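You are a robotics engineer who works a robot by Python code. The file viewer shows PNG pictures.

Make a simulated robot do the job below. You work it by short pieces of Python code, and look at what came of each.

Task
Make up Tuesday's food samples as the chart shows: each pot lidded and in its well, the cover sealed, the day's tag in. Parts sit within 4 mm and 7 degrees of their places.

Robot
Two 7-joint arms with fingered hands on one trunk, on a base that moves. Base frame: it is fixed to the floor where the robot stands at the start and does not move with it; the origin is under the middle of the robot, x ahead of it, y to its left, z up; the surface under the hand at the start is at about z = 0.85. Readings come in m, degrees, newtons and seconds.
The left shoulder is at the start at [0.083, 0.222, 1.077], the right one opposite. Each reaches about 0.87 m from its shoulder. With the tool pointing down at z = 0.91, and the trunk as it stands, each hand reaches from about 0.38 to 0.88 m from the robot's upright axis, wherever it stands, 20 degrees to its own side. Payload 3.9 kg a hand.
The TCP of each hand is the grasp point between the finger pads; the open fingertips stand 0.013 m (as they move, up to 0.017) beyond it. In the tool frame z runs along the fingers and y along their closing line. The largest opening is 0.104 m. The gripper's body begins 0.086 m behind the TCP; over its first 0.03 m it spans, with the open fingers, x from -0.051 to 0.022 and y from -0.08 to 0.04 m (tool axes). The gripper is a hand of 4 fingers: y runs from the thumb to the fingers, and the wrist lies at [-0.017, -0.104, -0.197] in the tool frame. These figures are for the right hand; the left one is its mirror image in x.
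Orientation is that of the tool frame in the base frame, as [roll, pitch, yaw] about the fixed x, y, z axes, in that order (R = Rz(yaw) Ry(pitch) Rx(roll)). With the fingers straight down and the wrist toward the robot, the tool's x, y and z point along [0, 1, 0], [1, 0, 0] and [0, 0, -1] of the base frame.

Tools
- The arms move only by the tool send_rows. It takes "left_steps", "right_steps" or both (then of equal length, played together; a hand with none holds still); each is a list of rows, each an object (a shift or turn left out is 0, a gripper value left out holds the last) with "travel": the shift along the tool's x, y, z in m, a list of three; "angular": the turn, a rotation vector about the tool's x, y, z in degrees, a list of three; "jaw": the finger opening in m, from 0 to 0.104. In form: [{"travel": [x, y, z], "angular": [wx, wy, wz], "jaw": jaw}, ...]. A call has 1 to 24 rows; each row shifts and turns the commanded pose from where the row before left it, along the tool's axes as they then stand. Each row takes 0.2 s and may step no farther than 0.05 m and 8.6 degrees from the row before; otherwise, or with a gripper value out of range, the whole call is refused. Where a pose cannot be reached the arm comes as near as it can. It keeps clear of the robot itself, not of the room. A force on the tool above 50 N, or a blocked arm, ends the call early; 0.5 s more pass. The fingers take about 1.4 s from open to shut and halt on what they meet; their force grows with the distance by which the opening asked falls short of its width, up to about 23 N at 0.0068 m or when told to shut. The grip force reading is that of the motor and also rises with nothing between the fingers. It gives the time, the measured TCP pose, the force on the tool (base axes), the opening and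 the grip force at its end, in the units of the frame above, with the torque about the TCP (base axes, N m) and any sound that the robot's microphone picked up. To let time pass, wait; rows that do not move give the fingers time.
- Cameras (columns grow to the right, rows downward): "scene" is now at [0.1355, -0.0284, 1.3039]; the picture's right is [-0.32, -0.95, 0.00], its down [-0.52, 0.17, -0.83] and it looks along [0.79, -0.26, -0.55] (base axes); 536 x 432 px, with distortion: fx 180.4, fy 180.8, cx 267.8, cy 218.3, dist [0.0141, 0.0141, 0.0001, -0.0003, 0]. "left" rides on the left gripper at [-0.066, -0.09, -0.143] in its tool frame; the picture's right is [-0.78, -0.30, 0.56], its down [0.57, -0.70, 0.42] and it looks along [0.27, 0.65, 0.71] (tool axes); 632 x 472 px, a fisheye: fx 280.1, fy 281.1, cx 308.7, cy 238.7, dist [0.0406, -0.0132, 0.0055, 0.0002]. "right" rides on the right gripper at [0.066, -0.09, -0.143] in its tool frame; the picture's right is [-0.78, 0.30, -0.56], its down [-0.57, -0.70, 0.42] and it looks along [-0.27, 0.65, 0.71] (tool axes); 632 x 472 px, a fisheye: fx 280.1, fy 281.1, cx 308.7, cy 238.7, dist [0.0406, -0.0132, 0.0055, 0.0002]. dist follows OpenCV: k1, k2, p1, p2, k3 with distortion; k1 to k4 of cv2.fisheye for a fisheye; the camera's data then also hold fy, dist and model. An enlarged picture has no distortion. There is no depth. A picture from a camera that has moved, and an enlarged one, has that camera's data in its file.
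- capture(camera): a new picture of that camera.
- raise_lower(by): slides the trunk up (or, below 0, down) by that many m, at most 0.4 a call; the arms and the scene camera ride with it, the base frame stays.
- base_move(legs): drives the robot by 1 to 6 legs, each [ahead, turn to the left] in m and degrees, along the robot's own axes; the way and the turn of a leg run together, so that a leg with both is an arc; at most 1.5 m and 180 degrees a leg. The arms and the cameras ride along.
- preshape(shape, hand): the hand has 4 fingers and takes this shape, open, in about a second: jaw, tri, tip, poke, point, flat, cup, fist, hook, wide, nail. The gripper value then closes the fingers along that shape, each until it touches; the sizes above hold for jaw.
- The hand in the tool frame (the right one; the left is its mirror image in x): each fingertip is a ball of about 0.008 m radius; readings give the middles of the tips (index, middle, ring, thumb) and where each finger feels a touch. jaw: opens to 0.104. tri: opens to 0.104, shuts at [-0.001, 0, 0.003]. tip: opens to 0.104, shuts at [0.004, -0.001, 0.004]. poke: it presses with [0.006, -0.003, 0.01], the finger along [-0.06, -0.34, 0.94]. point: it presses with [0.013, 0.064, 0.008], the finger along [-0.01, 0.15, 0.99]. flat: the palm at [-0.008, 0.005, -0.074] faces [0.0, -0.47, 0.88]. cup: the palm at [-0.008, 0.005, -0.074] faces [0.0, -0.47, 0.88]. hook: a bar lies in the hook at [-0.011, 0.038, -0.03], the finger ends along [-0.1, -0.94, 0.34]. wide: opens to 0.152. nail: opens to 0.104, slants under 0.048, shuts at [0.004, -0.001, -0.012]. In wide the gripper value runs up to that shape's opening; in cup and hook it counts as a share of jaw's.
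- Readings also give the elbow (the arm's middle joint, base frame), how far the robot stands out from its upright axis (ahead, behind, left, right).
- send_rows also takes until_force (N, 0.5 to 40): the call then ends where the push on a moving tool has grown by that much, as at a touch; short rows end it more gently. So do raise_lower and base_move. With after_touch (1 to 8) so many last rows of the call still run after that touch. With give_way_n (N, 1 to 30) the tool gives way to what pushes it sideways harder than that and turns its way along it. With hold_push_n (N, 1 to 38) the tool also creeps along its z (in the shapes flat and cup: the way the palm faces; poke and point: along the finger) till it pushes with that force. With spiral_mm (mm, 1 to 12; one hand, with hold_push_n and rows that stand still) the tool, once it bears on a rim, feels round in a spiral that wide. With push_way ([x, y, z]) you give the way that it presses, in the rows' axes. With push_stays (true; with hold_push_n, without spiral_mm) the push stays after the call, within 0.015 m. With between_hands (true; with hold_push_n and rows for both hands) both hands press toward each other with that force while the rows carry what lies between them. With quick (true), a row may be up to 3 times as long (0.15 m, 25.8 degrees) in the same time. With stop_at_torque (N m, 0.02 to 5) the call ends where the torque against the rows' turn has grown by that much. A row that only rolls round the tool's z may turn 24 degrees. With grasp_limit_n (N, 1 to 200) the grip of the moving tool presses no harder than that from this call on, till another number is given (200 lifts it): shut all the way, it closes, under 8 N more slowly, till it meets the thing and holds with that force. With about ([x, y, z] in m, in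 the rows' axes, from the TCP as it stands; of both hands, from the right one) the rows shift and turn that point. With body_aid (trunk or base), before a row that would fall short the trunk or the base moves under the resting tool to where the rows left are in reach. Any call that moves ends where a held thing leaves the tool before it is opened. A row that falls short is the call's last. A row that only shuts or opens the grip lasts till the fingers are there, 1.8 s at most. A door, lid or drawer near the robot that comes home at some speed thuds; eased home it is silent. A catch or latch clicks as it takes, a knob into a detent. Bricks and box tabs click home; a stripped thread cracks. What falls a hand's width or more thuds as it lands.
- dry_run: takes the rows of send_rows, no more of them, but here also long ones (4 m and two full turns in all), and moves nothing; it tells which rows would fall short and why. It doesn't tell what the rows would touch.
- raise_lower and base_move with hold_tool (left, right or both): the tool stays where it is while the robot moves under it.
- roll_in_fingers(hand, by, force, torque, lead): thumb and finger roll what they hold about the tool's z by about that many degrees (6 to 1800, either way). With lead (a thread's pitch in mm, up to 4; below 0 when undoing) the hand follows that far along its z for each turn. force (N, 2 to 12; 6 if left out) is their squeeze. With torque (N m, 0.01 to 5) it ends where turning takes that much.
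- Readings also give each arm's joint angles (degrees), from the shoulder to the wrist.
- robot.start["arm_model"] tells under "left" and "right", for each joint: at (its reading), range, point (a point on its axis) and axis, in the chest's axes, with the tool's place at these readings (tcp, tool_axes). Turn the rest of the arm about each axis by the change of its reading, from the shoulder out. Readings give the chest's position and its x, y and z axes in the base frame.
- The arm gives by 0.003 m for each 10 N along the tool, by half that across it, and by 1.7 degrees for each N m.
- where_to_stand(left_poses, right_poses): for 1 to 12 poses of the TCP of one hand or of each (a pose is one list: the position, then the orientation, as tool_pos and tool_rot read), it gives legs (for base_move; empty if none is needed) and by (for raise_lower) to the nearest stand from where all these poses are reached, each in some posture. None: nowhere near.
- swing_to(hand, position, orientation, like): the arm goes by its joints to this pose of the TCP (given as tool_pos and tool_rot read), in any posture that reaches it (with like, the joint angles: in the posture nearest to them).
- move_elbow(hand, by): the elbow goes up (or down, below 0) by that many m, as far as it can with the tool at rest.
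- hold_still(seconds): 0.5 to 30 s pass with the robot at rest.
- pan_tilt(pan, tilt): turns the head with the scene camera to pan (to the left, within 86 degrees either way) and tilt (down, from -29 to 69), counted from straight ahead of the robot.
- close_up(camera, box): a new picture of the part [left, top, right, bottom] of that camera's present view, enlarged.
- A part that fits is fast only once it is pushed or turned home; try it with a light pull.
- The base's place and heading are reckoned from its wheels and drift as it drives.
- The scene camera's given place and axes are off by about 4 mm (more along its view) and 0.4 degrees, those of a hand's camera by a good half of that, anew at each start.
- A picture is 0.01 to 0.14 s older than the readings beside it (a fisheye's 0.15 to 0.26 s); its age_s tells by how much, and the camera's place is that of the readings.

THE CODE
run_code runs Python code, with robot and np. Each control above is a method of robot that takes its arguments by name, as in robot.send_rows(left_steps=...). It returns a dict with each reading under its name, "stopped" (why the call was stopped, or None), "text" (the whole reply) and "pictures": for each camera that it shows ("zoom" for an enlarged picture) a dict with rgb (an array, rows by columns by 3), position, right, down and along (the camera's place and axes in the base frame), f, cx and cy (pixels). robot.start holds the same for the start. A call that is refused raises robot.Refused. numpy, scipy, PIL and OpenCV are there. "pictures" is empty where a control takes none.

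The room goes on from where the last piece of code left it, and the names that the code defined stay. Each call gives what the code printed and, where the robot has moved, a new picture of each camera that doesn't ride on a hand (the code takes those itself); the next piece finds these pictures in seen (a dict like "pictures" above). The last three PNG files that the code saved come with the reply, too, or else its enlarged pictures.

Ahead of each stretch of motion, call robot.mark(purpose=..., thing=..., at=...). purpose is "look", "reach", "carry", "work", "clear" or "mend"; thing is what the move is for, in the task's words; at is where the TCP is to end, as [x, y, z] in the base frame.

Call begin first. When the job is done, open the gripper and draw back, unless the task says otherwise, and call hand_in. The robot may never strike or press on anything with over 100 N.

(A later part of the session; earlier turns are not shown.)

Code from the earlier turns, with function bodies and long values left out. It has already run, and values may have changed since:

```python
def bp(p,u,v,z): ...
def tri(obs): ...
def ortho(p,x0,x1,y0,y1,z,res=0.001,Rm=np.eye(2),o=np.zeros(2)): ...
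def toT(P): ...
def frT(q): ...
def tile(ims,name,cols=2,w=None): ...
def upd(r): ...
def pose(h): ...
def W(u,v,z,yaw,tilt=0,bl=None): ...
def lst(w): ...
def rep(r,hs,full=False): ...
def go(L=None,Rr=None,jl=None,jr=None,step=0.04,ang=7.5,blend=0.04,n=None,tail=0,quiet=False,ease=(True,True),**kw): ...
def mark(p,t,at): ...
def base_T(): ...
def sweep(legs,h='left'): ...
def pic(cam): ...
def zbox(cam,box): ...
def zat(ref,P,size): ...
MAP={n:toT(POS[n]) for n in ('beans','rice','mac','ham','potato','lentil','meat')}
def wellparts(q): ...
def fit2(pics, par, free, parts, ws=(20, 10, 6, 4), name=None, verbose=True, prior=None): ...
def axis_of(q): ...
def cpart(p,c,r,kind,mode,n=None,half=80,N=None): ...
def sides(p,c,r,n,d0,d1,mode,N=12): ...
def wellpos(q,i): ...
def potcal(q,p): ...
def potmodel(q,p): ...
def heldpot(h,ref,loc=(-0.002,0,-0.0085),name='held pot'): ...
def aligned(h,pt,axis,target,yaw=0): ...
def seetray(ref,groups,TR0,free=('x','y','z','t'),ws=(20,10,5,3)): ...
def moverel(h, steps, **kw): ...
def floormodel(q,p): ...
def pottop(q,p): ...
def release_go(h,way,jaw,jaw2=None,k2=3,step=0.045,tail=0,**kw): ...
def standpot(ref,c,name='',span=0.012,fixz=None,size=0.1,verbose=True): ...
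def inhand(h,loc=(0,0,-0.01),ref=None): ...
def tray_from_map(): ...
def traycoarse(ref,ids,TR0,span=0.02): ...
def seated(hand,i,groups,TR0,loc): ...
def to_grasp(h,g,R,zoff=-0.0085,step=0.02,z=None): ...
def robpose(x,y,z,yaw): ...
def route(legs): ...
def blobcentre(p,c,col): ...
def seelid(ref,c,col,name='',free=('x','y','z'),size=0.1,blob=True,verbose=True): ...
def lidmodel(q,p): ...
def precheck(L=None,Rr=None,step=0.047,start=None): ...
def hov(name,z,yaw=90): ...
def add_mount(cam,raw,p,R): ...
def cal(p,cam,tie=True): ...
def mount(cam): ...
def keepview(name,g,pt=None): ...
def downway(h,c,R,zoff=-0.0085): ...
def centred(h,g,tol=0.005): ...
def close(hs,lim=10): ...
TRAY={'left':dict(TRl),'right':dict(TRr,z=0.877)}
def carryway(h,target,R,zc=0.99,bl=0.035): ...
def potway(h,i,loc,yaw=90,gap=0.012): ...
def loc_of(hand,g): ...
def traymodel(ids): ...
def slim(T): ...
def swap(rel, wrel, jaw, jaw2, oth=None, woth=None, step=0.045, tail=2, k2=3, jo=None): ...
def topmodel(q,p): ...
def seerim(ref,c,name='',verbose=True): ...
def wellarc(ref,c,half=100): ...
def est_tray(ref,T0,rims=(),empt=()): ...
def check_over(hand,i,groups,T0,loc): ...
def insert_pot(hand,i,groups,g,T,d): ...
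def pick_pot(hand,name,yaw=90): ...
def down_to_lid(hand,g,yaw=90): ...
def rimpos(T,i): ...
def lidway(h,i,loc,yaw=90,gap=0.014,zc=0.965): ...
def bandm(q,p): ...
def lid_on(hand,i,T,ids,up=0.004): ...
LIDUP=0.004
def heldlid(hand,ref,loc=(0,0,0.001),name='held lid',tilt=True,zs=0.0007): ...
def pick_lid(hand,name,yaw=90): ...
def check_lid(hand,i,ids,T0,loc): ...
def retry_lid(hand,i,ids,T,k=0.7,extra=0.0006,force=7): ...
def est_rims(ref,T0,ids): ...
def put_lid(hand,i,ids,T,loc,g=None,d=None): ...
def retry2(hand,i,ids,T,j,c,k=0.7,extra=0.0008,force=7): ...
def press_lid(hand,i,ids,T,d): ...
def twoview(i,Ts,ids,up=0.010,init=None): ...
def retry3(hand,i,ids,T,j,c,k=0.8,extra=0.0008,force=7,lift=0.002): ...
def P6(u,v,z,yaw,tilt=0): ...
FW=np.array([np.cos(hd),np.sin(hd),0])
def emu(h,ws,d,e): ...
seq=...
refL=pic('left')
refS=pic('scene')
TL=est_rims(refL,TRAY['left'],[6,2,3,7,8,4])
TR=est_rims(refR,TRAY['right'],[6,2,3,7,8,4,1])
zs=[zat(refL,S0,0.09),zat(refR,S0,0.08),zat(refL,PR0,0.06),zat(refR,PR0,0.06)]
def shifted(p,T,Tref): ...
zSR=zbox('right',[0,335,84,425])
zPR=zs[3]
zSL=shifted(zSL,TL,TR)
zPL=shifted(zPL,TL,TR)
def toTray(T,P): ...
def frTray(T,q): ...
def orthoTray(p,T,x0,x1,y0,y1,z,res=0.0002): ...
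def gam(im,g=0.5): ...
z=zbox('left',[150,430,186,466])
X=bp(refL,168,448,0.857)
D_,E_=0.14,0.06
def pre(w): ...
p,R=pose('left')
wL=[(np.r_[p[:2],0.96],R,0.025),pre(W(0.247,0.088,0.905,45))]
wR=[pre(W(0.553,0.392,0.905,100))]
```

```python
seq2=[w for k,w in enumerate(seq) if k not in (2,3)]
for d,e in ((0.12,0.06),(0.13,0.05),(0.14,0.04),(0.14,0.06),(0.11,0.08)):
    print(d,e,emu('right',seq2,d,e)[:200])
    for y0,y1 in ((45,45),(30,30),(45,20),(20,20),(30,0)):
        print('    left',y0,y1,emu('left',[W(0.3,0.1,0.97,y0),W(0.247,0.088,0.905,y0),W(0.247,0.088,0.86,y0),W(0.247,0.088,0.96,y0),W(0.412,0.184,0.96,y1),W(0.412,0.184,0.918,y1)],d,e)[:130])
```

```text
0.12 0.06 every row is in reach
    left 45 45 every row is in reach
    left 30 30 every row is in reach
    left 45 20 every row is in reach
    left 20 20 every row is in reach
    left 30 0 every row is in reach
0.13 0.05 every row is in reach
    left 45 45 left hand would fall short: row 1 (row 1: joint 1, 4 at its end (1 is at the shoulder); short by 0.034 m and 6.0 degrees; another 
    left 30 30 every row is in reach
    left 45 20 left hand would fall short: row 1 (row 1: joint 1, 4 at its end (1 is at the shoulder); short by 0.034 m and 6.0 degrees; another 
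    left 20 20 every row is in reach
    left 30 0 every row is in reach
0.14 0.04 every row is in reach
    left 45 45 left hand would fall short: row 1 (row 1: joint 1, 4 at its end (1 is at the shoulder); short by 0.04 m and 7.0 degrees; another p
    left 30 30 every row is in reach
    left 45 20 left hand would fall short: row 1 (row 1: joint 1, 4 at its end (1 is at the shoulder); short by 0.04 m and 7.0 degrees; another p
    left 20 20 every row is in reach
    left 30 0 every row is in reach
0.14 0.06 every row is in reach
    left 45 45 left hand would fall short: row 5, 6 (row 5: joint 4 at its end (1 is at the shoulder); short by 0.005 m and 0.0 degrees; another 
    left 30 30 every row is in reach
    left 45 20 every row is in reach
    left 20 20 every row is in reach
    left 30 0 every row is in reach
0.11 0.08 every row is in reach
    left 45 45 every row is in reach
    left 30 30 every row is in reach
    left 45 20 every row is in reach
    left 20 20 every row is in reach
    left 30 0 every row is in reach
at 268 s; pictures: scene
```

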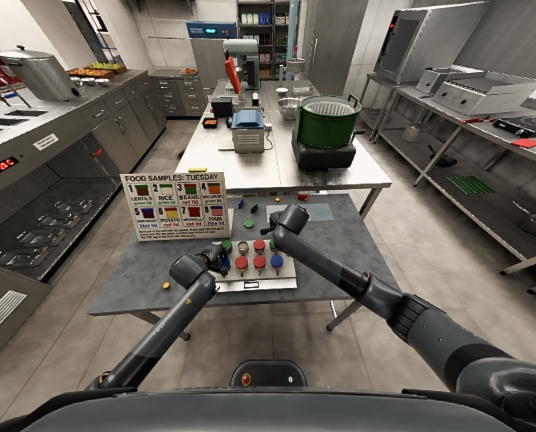

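```python
D_,E_=0.125,0.06
p,R=pose('left')
wL=[(np.r_[p[:2],0.96],R,0.025),pre(W(0.245,0.088,0.905,30))]
wR=[pre(W(0.553,0.392,0.905,100))]
if precheck(wL,wR):
    mark('clear','blue lid on pot 5',wL[-1][0])
    r=swap('left',wL,0.058,0.045,'right',wR,tail=0,k2=5)
    print(sweep([[D_,0]],'left'),sweep([[D_,0]],'right'))
    mark('reach','green lid',frT([0.553,0.392,0.905]))
    r=upd(robot.base_move(legs=[[D_,0]]));rep(r,['left','right']);print(r['robot x, y, heading'],base_T())
```

```text
check: 11 rows; every row is in reach ; arms apart 0.095 chart 0.110
t 271.4 stopped: None
{"left joints allow a turn about the tool's z of": [170.0, -140.0], "right joints allow a turn about the tool's z of": [60.0, -100.0]}
left {'tool_pos': [0.5484, -0.5704, 0.9643], 'tool_rot': [179.7, 0.0, 107.8], 'force': [0.3, -0.3, 0.6], 'ft_torque': [0.01, -0.03, 0.01], 'width': 0.0443, 'grip_force': 0.0, 'fingertips': [[-0.01, 0.03, 0.0036], [0.0102, 0.0301, 0.0031], [0.0301, -0.0067, -0.0539], [0.0003, -0.0313, 0.0033]], 'joint angles': [-55.8, 65.7, 25.4, 128.7, 100.3, -52.3, -63.5], 'elbow': [0.3803, -0.9063, 1.2984]}
right {'tool_pos': [0.9139, -0.3386, 0.9651], 'tool_rot': [-179.9, 0.0, 177.6], 'force': [0.3, -0.5, 0.7], 'ft_torque': [-0.02, -0.04, -0.03], 'width': 0.0699, 'grip_force': 0.1, 'fingertips': [[0.0111, 0.0425, 0.0043], [-0.011, 0.0421, 0.0034], [-0.0293, -0.0072, -0.0539], [0.0002, -0.0449, 0.0026]], 'joint angles': [45.5, 11.1, -61.0, 79.4, 13.4, -69.8, 59.9], 'elbow': [1.1524, -0.7104, 1.1487]}
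 rows 11 left off mm [ 0.4  1.2 -0.7]
 rows 11 right off mm [0.7 0.8 0.1]
(np.float64(0.196), array([ 0.633, -0.209, 87.671]), array([0.2448, 0.089 , 0.949 ])) (np.float64(0.098), array([ 0.633, -0.209, 87.671]), array([0.5534, 0.3929, 0.951 ]))
t 272.9 stopped: None
left {'tool_pos': [0.5817, -0.4489, 0.9644], 'tool_rot': [179.7, 0.0, 107.6], 'force': [-0.4, 0.0, 0.1], 'ft_torque': [0.04, -0.07, 0.02], 'width': 0.0443, 'grip_force': 0.0, 'fingertips': [[-0.01, 0.03, 0.0036], [0.0102, 0.0301, 0.0031], [0.0301, -0.0067, -0.0539], [0.0003, -0.0313, 0.0033]], 'joint angles': [-55.8, 65.7, 25.3, 128.7, 100.2, -52.3, -63.4], 'elbow': [0.4124, -0.7812, 1.3001]}
right {'tool_pos': [0.9477, -0.2188, 0.9669], 'tool_rot': [-180.0, 0.1, 177.5], 'force': [1.0, 0.5, 0.8], 'ft_torque': [0.04, 0.01, 0.0], 'width': 0.0699, 'grip_force': 0.0, 'fingertips': [[0.0111, 0.0425, 0.0043], [-0.011, 0.0421, 0.0034], [-0.0293, -0.0072, -0.0539], [0.0002, -0.0449, 0.0026]], 'joint angles': [45.5, 11.0, -61.0, 79.3, 13.4, -69.7, 59.9], 'elbow': [1.1811, -0.5916, 1.1504]}
[0.8942, -0.8219, 75.3] [ 0.6311 -0.2086 87.471 ]
at 273 s; pictures: scene
```

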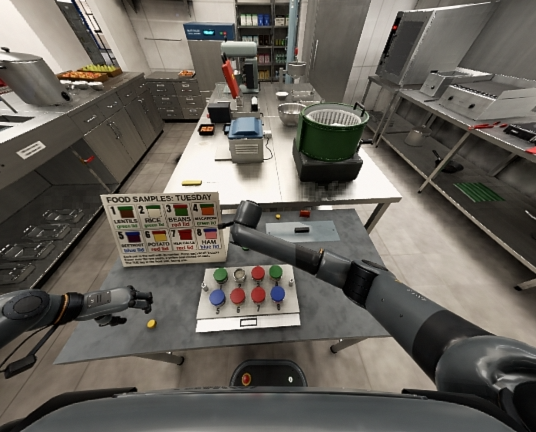

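```python
refR=pic('right');refL=pic('left')
g=seelid(refR,frT([0.553,0.392,0.8605]),'G','G3');print(toT(g['c']))
tile([refL,refR],'a.png')
if g['n']>75 and np.linalg.norm(toT(g['c'])[:2]-[0.553,0.392])<0.015:
    r=upd(robot.raise_lower(by=-E_));rep(r,['left','right'])
```

```text
G3 {'x': 0.9444, 'y': -0.2266, 'z': 0.8624, 'inl': 0.9154, 'n': 119.0}
[0.5546 0.3839 0.8624]
t 274.1 stopped: None
left {'tool_pos': [0.5833, -0.4484, 0.9024], 'tool_rot': [179.8, 0.1, 107.6], 'force': [0.2, 0.7, -0.6], 'ft_torque': [-0.02, -0.01, 0.01], 'width': 0.0443, 'grip_force': 0.0, 'fingertips': [[-0.01, 0.03, 0.0036], [0.0102, 0.0301, 0.0031], [0.0301, -0.0067, -0.0539], [0.0003, -0.0313, 0.0033]], 'joint angles': [-56.0, 65.7, 25.5, 128.8, 100.3, -52.2, -63.3], 'elbow': [0.4144, -0.7798, 1.2388]}
right {'tool_pos': [0.9488, -0.2168, 0.9076], 'tool_rot': [-180.0, 0.0, 177.4], 'force': [0.2, -0.7, 0.7], 'ft_torque': [-0.02, 0.02, -0.02], 'width': 0.0699, 'grip_force': 0.1, 'fingertips': [[0.0111, 0.0425, 0.0043], [-0.011, 0.0421, 0.0034], [-0.0293, -0.0072, -0.0539], [0.0002, -0.0449, 0.0026]], 'joint angles': [45.6, 11.1, -61.0, 79.5, 13.5, -69.9, 60.0], 'elbow': [1.1825, -0.5886, 1.0867]}
at 274 s; pictures: scene, a.png
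```

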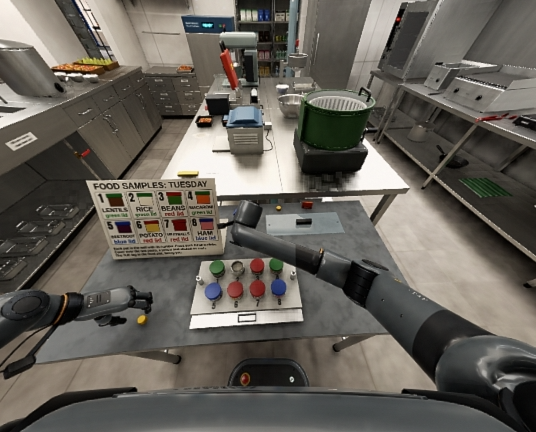

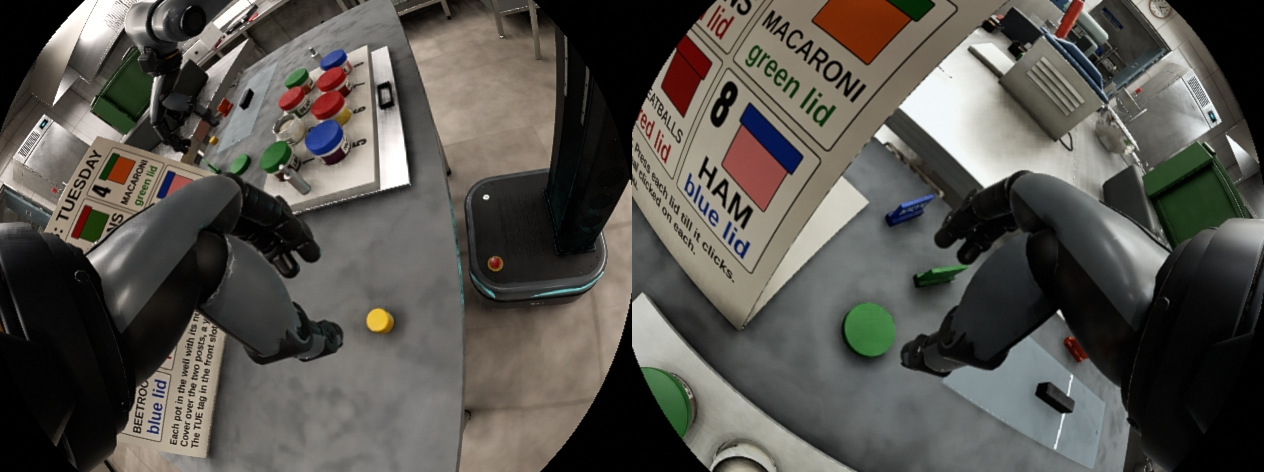

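```python
refS=pic('scene');refR=pic('right');refL=pic('left')
old={i:toT(rimpos(TR,i)) for i in range(1,9)}
cols={1:'G',3:'R',4:'G',5:'B',6:'R',7:'R',8:'B'}
def find_tray(ref,T0,ids,off=np.zeros(3),blob=True,nmin=70):
    A=[];B=[];ims=[]
    for i in ids:
        try: g=seelid(ref,rimpos(T0,i)+off+[0,0,LIDUP],cols[i],blob=blob,size=0.08,verbose=False)
        except Exception as e: print(i,e);continue
        c=g['c']-[0,0,LIDUP];print(' ',i,np.round((c-rimpos(T0,i))*1000,1),g['n']);ims.append(g['ims'][0])
        if g['n']>nmin: A.append(toTray(T0,rimpos(T0,i)));B.append(c)
    A=np.array(A);B=np.array(B);a0,b0=A.mean(0),B.mean(0);H=(A-a0)[:,:2].T@(B-b0)[:,:2];t=np.arctan2(H[0,1]-H[1,0],H[0,0]+H[1,1])
    T=slim(T0);T['t']=float(t);T['x']=T['y']=T['z']=0;o=b0-frTray(T,a0);T['x'],T['y'],T['z']=map(float,o)
    print('tray',T,np.degrees(t),'res',np.round([(frTray(T,a)-b)*1000 for a,b in zip(A,B)],1).tolist());return T,ims
off=np.array([0,-0.007,0])
TS,ims=find_tray(refS,TR,[1,3,4,5,6,7,8],off)
TL2,ims2=find_tray(refL,TR,[1,3,4,5,6,7,8],off,blob=False)
tile(ims[:4]+ims2[:4],'a.png',4,1400)
g=seelid(refR,frT([0.553,0.385,0.8605]),'G','G3');print(toT(g['c']))
```

```text
1 [-5.1  2.2 -3.6] 105
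  3 [-5.2  1.6 -3.5] 117
  4 [-4.3  2.5 -6.1] 82
  5 [-6.5  2.6 -3.8] 112
  6 [-5.4  2.  -2.7] 103
  7 [-4.1  0.8 -3.2] 109
  8 [-5.4  1.4 -5.7] 125
tray {'x': 0.913237025976712, 'y': -0.41909573592980853, 'z': 0.872362844049997, 't': -0.19686013337275585, 'r': 0.0235} -11.279254796641398 res [[0.1, -0.1, -0.5], [0.2, 0.1, -0.6], [-0.8, -0.9, 2.0], [1.3, -0.4, -0.3], [0.2, -0.0, -1.4], [-1.1, 1.0, -0.9], [0.1, 0.3, 1.6]]
  1 [6.1 0.6 0.5] 98
  3 [2.6 0.2 1.5] 93
  4 [2.6 0.2 1.6] 95
  5 [5.9 1.8 0.1] 109
  6 [5.2 1.8 0.7] 93
  7 [5.6 0.6 1.1] 85
  8 [0.2 0.5 2.2] 74
tray {'x': 0.9224468867003061, 'y': -0.42011303092779145, 'z': 0.8775195437953004, 't': -0.20108680674663604, 'r': 0.0235} -11.521425342345053 res [[-1.6, 0.9, 0.6], [1.7, 0.4, -0.4], [1.6, -0.1, -0.5], [-1.9, -0.2, 1.0], [-1.4, -0.6, 0.4], [-1.9, 0.0, 0.0], [3.4, -0.3, -1.1]]
G3 {'x': 0.9474, 'y': -0.2214, 'z': 0.8621, 'inl': 0.9434, 'n': 100.0}
[0.5565 0.3896 0.8621]
at 274 s; pictures: a.png
```

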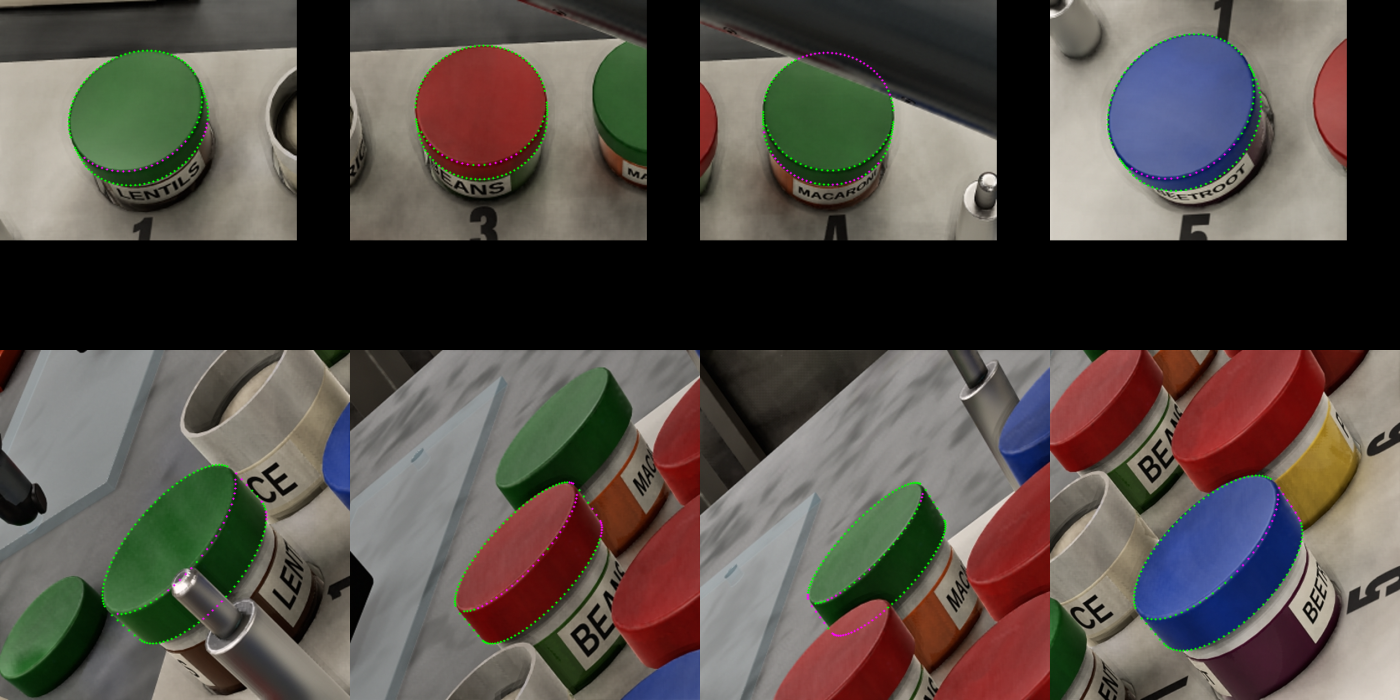

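```python
TRAY['right']=slim(TR);TRAY['right']['x']+=0.003;TRAY['right']['t']=-0.1965;TRAY['left']=slim(TL2);TRAY['left']['t']=-0.1965
MAP['G3']=toT(g['c'])
locR=pick_lid('right','G3',yaw=100);print(locR)
```

```text
G3 {'x': 0.9474, 'y': -0.2215, 'z': 0.8622, 'inl': 0.9364, 'n': 103.0}
 vs map [-0.  -0.1]
t 276.9 stopped: stopped in row 6 (right hand): the force on the tool changed by as much as was asked; the commanded pose now lies on the row's line, as far along as the tool got
{'right_touch': [None, [-0.011, 0.043, 0.0129], None, None], "right joints allow a turn about the tool's z of": [50.0, -90.0], 'stopped in row 6 (right hand)': "the force on the tool changed by as much as was asked; the commanded pose now lies on the row's line, as far along as the tool got"}
right {'tool_pos': [0.9469, -0.2211, 0.8637], 'tool_rot': [180.0, 0.1, 178.0], 'force': [-1.1, -0.1, 1.0], 'ft_torque': [0.04, 0.0, 0.05], 'width': 0.0708, 'grip_force': 0.0, 'fingertips': [[0.0111, 0.0425, 0.0043], [-0.0114, 0.0429, 0.0044], [-0.0293, -0.0072, -0.0539], [0.0002, -0.0449, 0.0026]], 'joint angles': [43.0, 9.8, -63.3, 74.6, 10.6, -64.2, 61.2], 'elbow': [1.1761, -0.5997, 1.0791]}
held lid top [ 0.9468 -0.2216  0.8606] in tool mm [ 0.1 -0.5  3.1] tilt [-0.1  0. ] n 76
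t 278.8 stopped: None
{'left_mean force': [0.18, -0.19, -0.13], 'right_mean force': [-0.22, 0.31, 1.45], 'right_touch': [[0.0085, 0.0258, 0.0055], [-0.0081, 0.0217, 0.0044], None, [-0.0004, -0.0261, 0.0044]], "right joints allow a turn about the tool's z of": [50.0, -90.0]}
right {'tool_pos': [0.9472, -0.2211, 0.8635], 'tool_rot': [-179.9, 0.1, 178.0], 'force': [0.3, -0.6, 2.3], 'ft_torque': [0.02, 0.04, 0.0], 'width': 0.0423, 'grip_force': 10.3, 'fingertips': [[0.0085, 0.0299, 0.0034], [-0.0107, 0.0261, 0.0038], [-0.0302, -0.0068, -0.0553], [-0.0004, -0.0314, 0.0026]], 'joint angles': [43.1, 9.8, -63.3, 74.6, 10.7, -64.3, 61.1], 'elbow': [1.1756, -0.5968, 1.0797]}
held lid top [ 0.9459 -0.2194  0.8595] in tool mm [1.3 1.7 4. ] tilt [-0.1  0.1] n 74
[0.0013 0.0017 0.004 ]
at 279 s; pictures: scene, c.png
```

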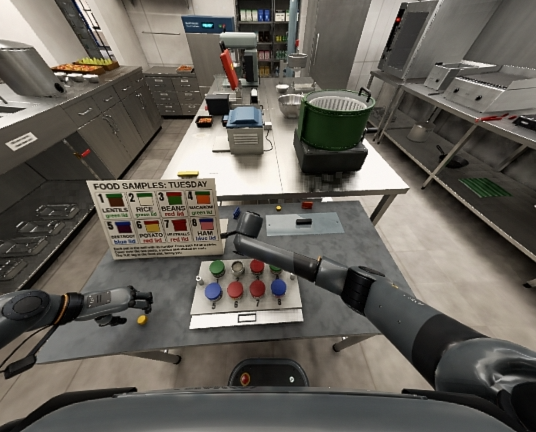

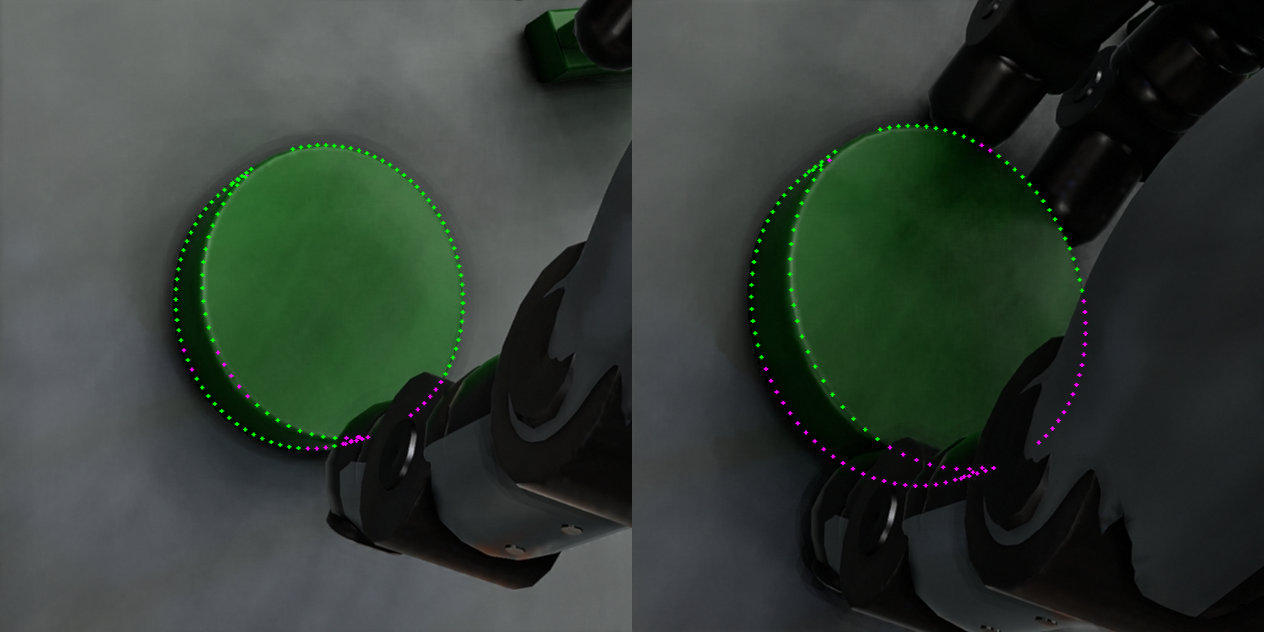

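```python
locR=np.array([0.001,0.0025,0.003])
wR=lidway('right',2,locR,yaw=95,gap=0.012,zc=0.95)
if precheck(None,wR):
    mark('carry','green lid to pot 2 (rice)',wR[-1][0])
    go(Rr=wR,step=0.045,tail=2,quiet=True)
    g,T,d=check_lid('right',2,[1,5,6],TRAY['right'],locR)
    Ts={'left':TRAY['left'],'right':T}
    j,c,a=twoview(2,Ts,{'right':[1,5,6],'left':[1,5,6]},up=0.023)
```

```text
check: 8 rows; every row is in reach ; arms apart 0.181 chart 0.091
 rows 10 right off mm [-2.4 -1.4  1.7] deg [-0.01 -0.1  -0.23]
held lid top [ 0.8927 -0.3771  0.9322] in tool mm [2.1 1.8 3. ] tilt [-1.1 -0.8] n 70
 pots 1:[-0.3 -1.1 -0. ] 105 5:[-1.3 -0.6  0.4] 71 unused 6:[-0.6 -0.3 -0.3] 106
 own edge says [-0.6 -0.3  0. ] 21
rim - lid mouth mm [  2.8   1.1 -13.8]
 pots 1:[ 0.1 -0.4  0.1] 102 5:[-0.9  0.   0.7] 71 unused 6:[-0.1  0.4 -0.2] 107
 pots 1:[ 1.1 -1.4 -0.3] 99 5:[ 1.2 -0.  -0.8] 109 6:[ 0.5  0.1 -0.1] 91
pot edge [-0.5 -0.  -0.9] 51
top-rim [-3.1 -1.2 25.7] mouth-rim [-2.4 -1.2 13.6] tilt [-3.   0.3] 162
at 281 s; pictures: scene, a.png
```

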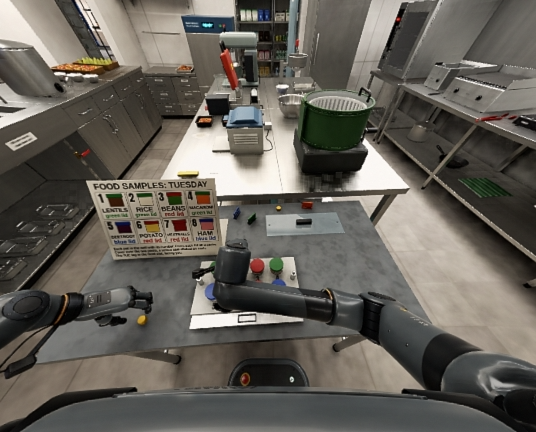

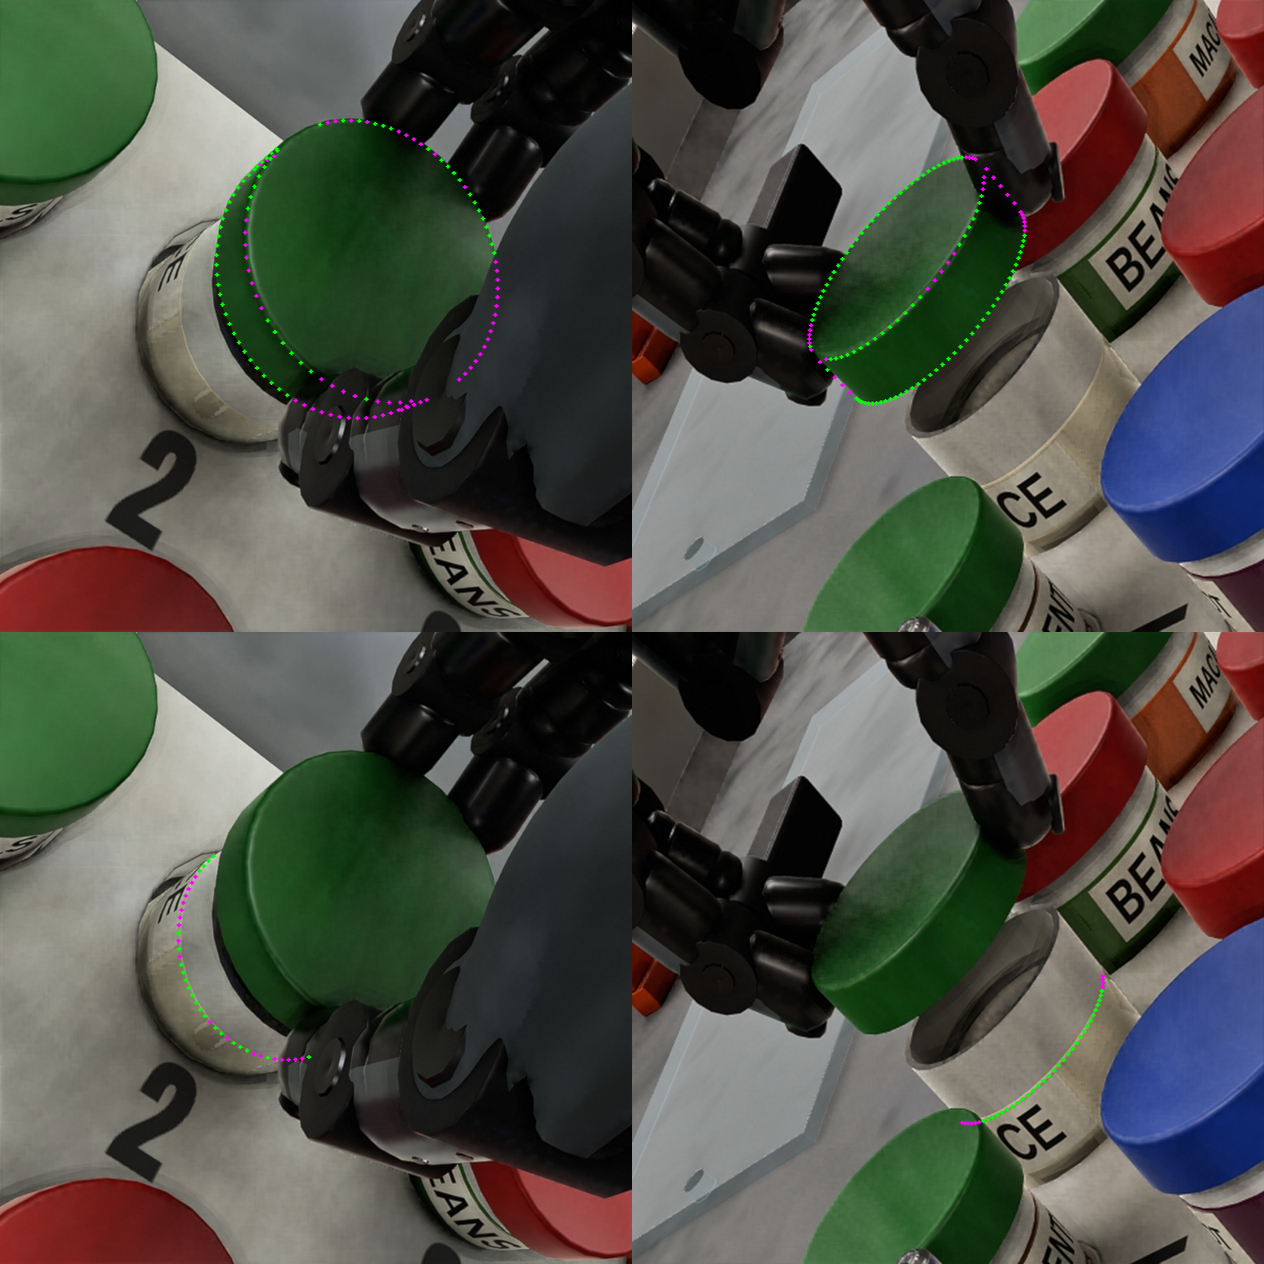

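```python
mouth=j['c']-j['h']*axis_of(j);ax=np.array([np.radians(-2.3),0,1]);ax/=np.linalg.norm(ax)
tp=aligned('right',mouth,ax,mouth+np.array([0.0020,0.0010,-0.010]))
go(Rr=[tp],step=0.006,tail=2,quiet=True)
g,T,d=check_lid('right',2,[1,6],Ts['right'],locR);Ts['right']=T
j,c,a=twoview(2,Ts,{'right':[1,6],'left':[1,5,6]},up=0.016)
```

```text
rows 4 right off mm [ 0.4  0.7 -0.4] deg [0.11 0.11 0.1 ]
held lid top [ 0.8955 -0.3753  0.9218] in tool mm [2.1 1.8 3. ] tilt [ 1.1 -0.9] n 75
 pots 1:[0.2 0.3 0. ] 100 6:[-0.1  1.2  0.1] 110
 own edge says [-0.7 -0.2  0. ] 21
rim - lid mouth mm [ 0.5  0.1 -3.3]
 pots 1:[ 0.1 -0.4 -0.1] 100 6:[-0.1  0.4  0. ] 110
 pots 1:[-0.5  0.2 -0.3] 98 5:[-0.8  1.4 -0.6] 106 6:[-0.4  1.8 -0.2] 93
pot edge [-0.5 -0.  -0.8] 51
top-rim [-0.3 -0.3 15.5] mouth-rim [-0.2 -0.2  3.3] tilt [-0.6 -0.1] 161
at 282 s; pictures: scene, a.png
```

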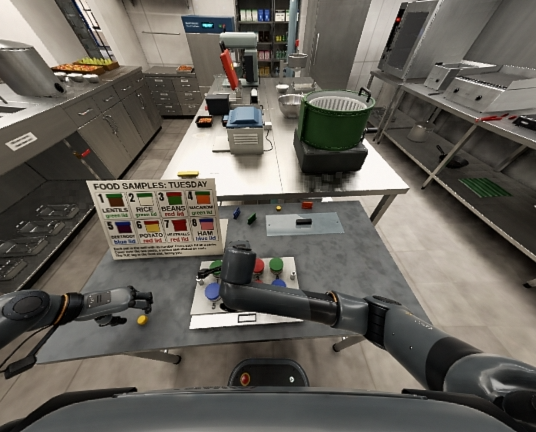

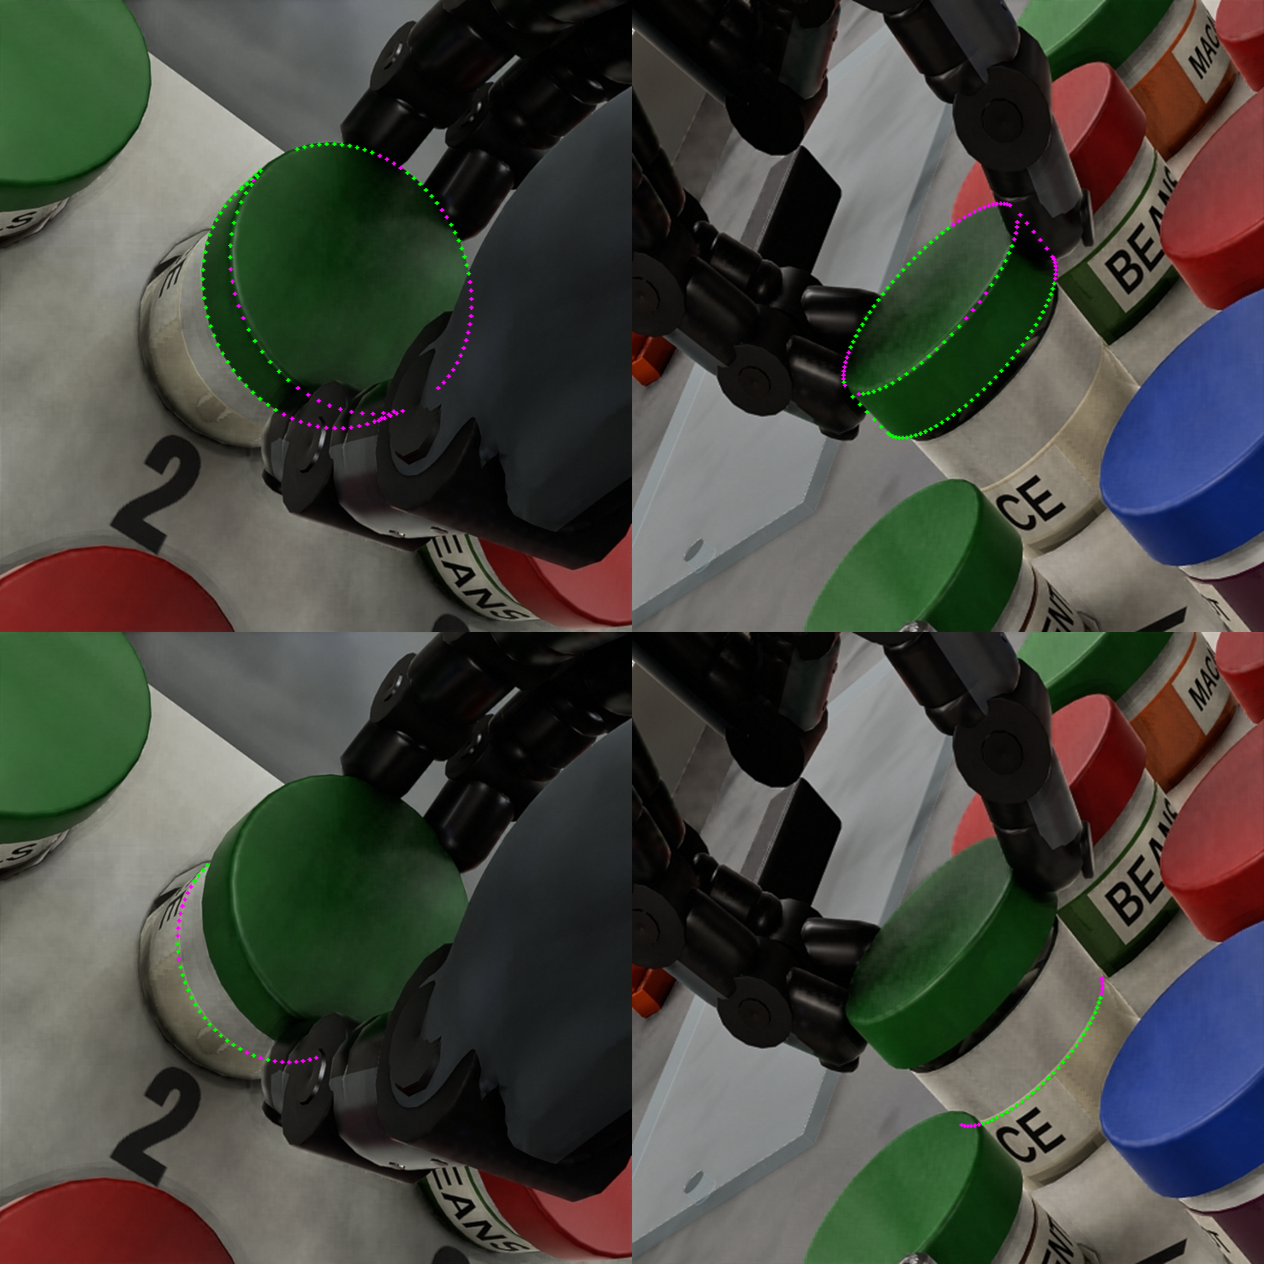

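```python
snap,T=press_lid('right',2,[1,6],Ts['right'],np.array([0.0,0.0001,-0.0035]));print(snap)
Ts['right']=T
j,c,a=twoview(2,Ts,{'right':[1,6],'left':[1,5,6]},up=0.004 if snap else 0.01,init=[(0,0),(0.1,0),(-0.1,0)])
```

```text
t 283.4 stopped: stopped in row 5 (right hand): the force on the tool changed by as much as was asked; the commanded pose now lies on the row's line, as far along as the tool got
{'right_touch': [[0.0087, 0.0241, 0.0047], [-0.0086, 0.0207, 0.004], None, [0.0023, -0.025, 0.0031]], "right joints allow a turn about the tool's z of": [40.0, -250.0], 'stopped in row 5 (right hand)': "the force on the tool changed by as much as was asked; the commanded pose now lies on the row's line, as far along as the tool got"}
right {'tool_pos': [0.8986, -0.3764, 0.9187], 'tool_rot': [-179.9, -2.4, 172.7], 'force': [-0.1, 0.5, 0.9], 'ft_torque': [-0.03, -0.02, 0.0], 'width': 0.0411, 'grip_force': 9.8, 'fingertips': [[0.0086, 0.0286, 0.0043], [-0.0114, 0.0246, 0.0033], [-0.0302, -0.0047, -0.0637], [0.0006, -0.0308, 0.0027]], 'joint angles': [29.9, 14.8, -70.1, 108.8, -2.0, -89.2, 74.3], 'elbow': [1.1976, -0.6618, 1.0385]}
 moved mm [ 1.1  1.  -6. ]
 pots 1:[ 1.  -1.6  0.6] 101 6:[ 0.7 -0.8  0.2] 111
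lid top over rim mm [-1.5  1.9 11.9] tilt [0.2 4.1] n 72
False
 pots 1:[ 0.2 -0.5  0.4] 101 6:[-0.2  0.4 -0.2] 110
 pots 1:[ 0.6 -1.4  0.4] 103 5:[ 0.3 -0.4  0.1] 108 6:[-0.4 -0.2  0.8] 92
pot edge [-0.5  0.3 -0.8] 46
top-rim [-1.2  2.7 10.4] mouth-rim [-0.9  1.8 -1.8] tilt [-1.3  4. ] 162
at 283 s; pictures: scene, b.png, a.png
```

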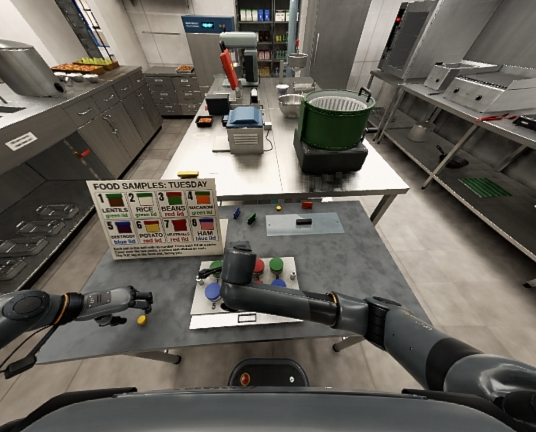

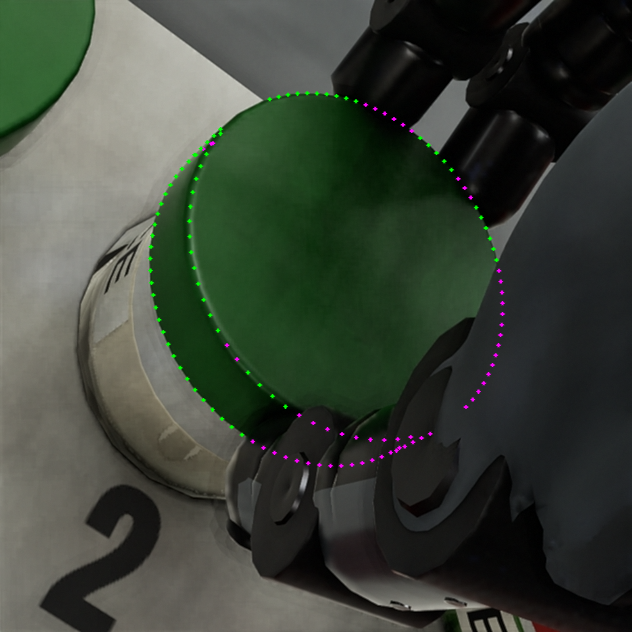

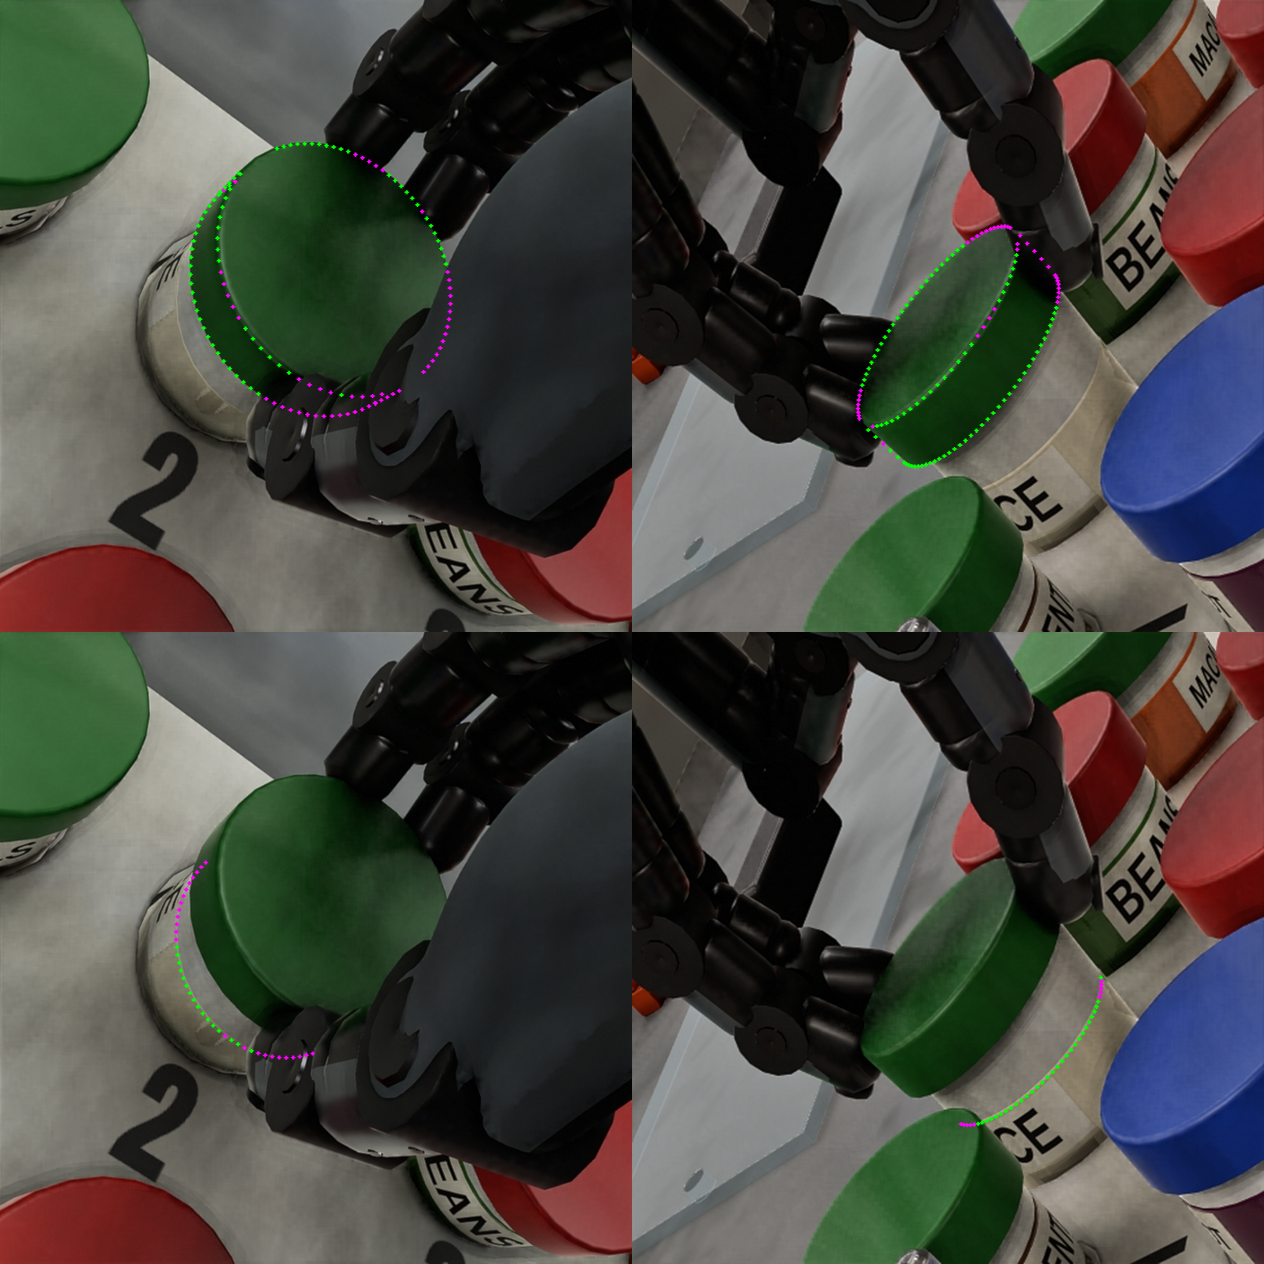

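```python
mark('mend','lid on pot 2',pose('right')[0]-[0,0,0.006])
snap,T=retry3('right',2,[1,6],Ts['right'],j,a['c'],k=0.7,extra=0.0005,lift=0.001);print(snap)
Ts['right']=T
j,c,a=twoview(2,Ts,{'right':[1,6],'left':[1,5,6]},up=0.004 if snap else 0.01,init=[(0,0),(0.1,0),(-0.1,0)])
```

```text
shift [ 0.4733 -1.6419]
t 285.7 stopped: stopped in row 9 (right hand): the force on the tool changed by as much as was asked; the commanded pose now lies on the row's line, as far along as the tool got
{'right_touch': [[0.007, 0.0249, 0.0048], [-0.0079, 0.0213, 0.0039], None, [0.0025, -0.0247, 0.0035]], "right joints allow a turn about the tool's z of": [40.0, -260.0], 'heard': 'snap', 'stopped in row 9 (right hand)': "the force on the tool changed by as much as was asked; the commanded pose now lies on the row's line, as far along as the tool got"}
right {'tool_pos': [0.8991, -0.3784, 0.9115], 'tool_rot': [177.3, -3.9, 172.9], 'force': [0.8, 1.5, 2.1], 'ft_torque': [0.03, 0.04, 0.0], 'width': 0.0409, 'grip_force': 9.9, 'fingertips': [[0.0087, 0.0291, 0.004], [-0.0114, 0.0246, 0.0033], [-0.0302, -0.0047, -0.0637], [0.0006, -0.0308, 0.0027]], 'joint angles': [28.1, 16.5, -71.7, 109.4, -6.1, -85.8, 76.3], 'elbow': [1.2063, -0.6715, 1.0347]}
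 pots 1:[-0.4  0.6  0.2] 104 6:[-0.8  1.5 -0.2] 96
lid top over rim mm [-0.6 -1.   5.3] tilt [1.1 0.3] n 75
True
 pots 1:[ 0.2 -0.4  0.2] 104 6:[-0.2  0.4 -0.2] 99
 pots 1:[ 0.2 -1.3 -0. ] 101 5:[ 0.  -0.1 -0.4] 108 6:[-0.6  0.1  0.3] 86
pot edge [-0.4 -0.3 -0.9] 44
top-rim [-0.4 -0.   3.9] mouth-rim [-0.3 -0.  -8.3] tilt [-0.2 -0.1] 157
at 286 s; pictures: scene, b.png, a.png
```

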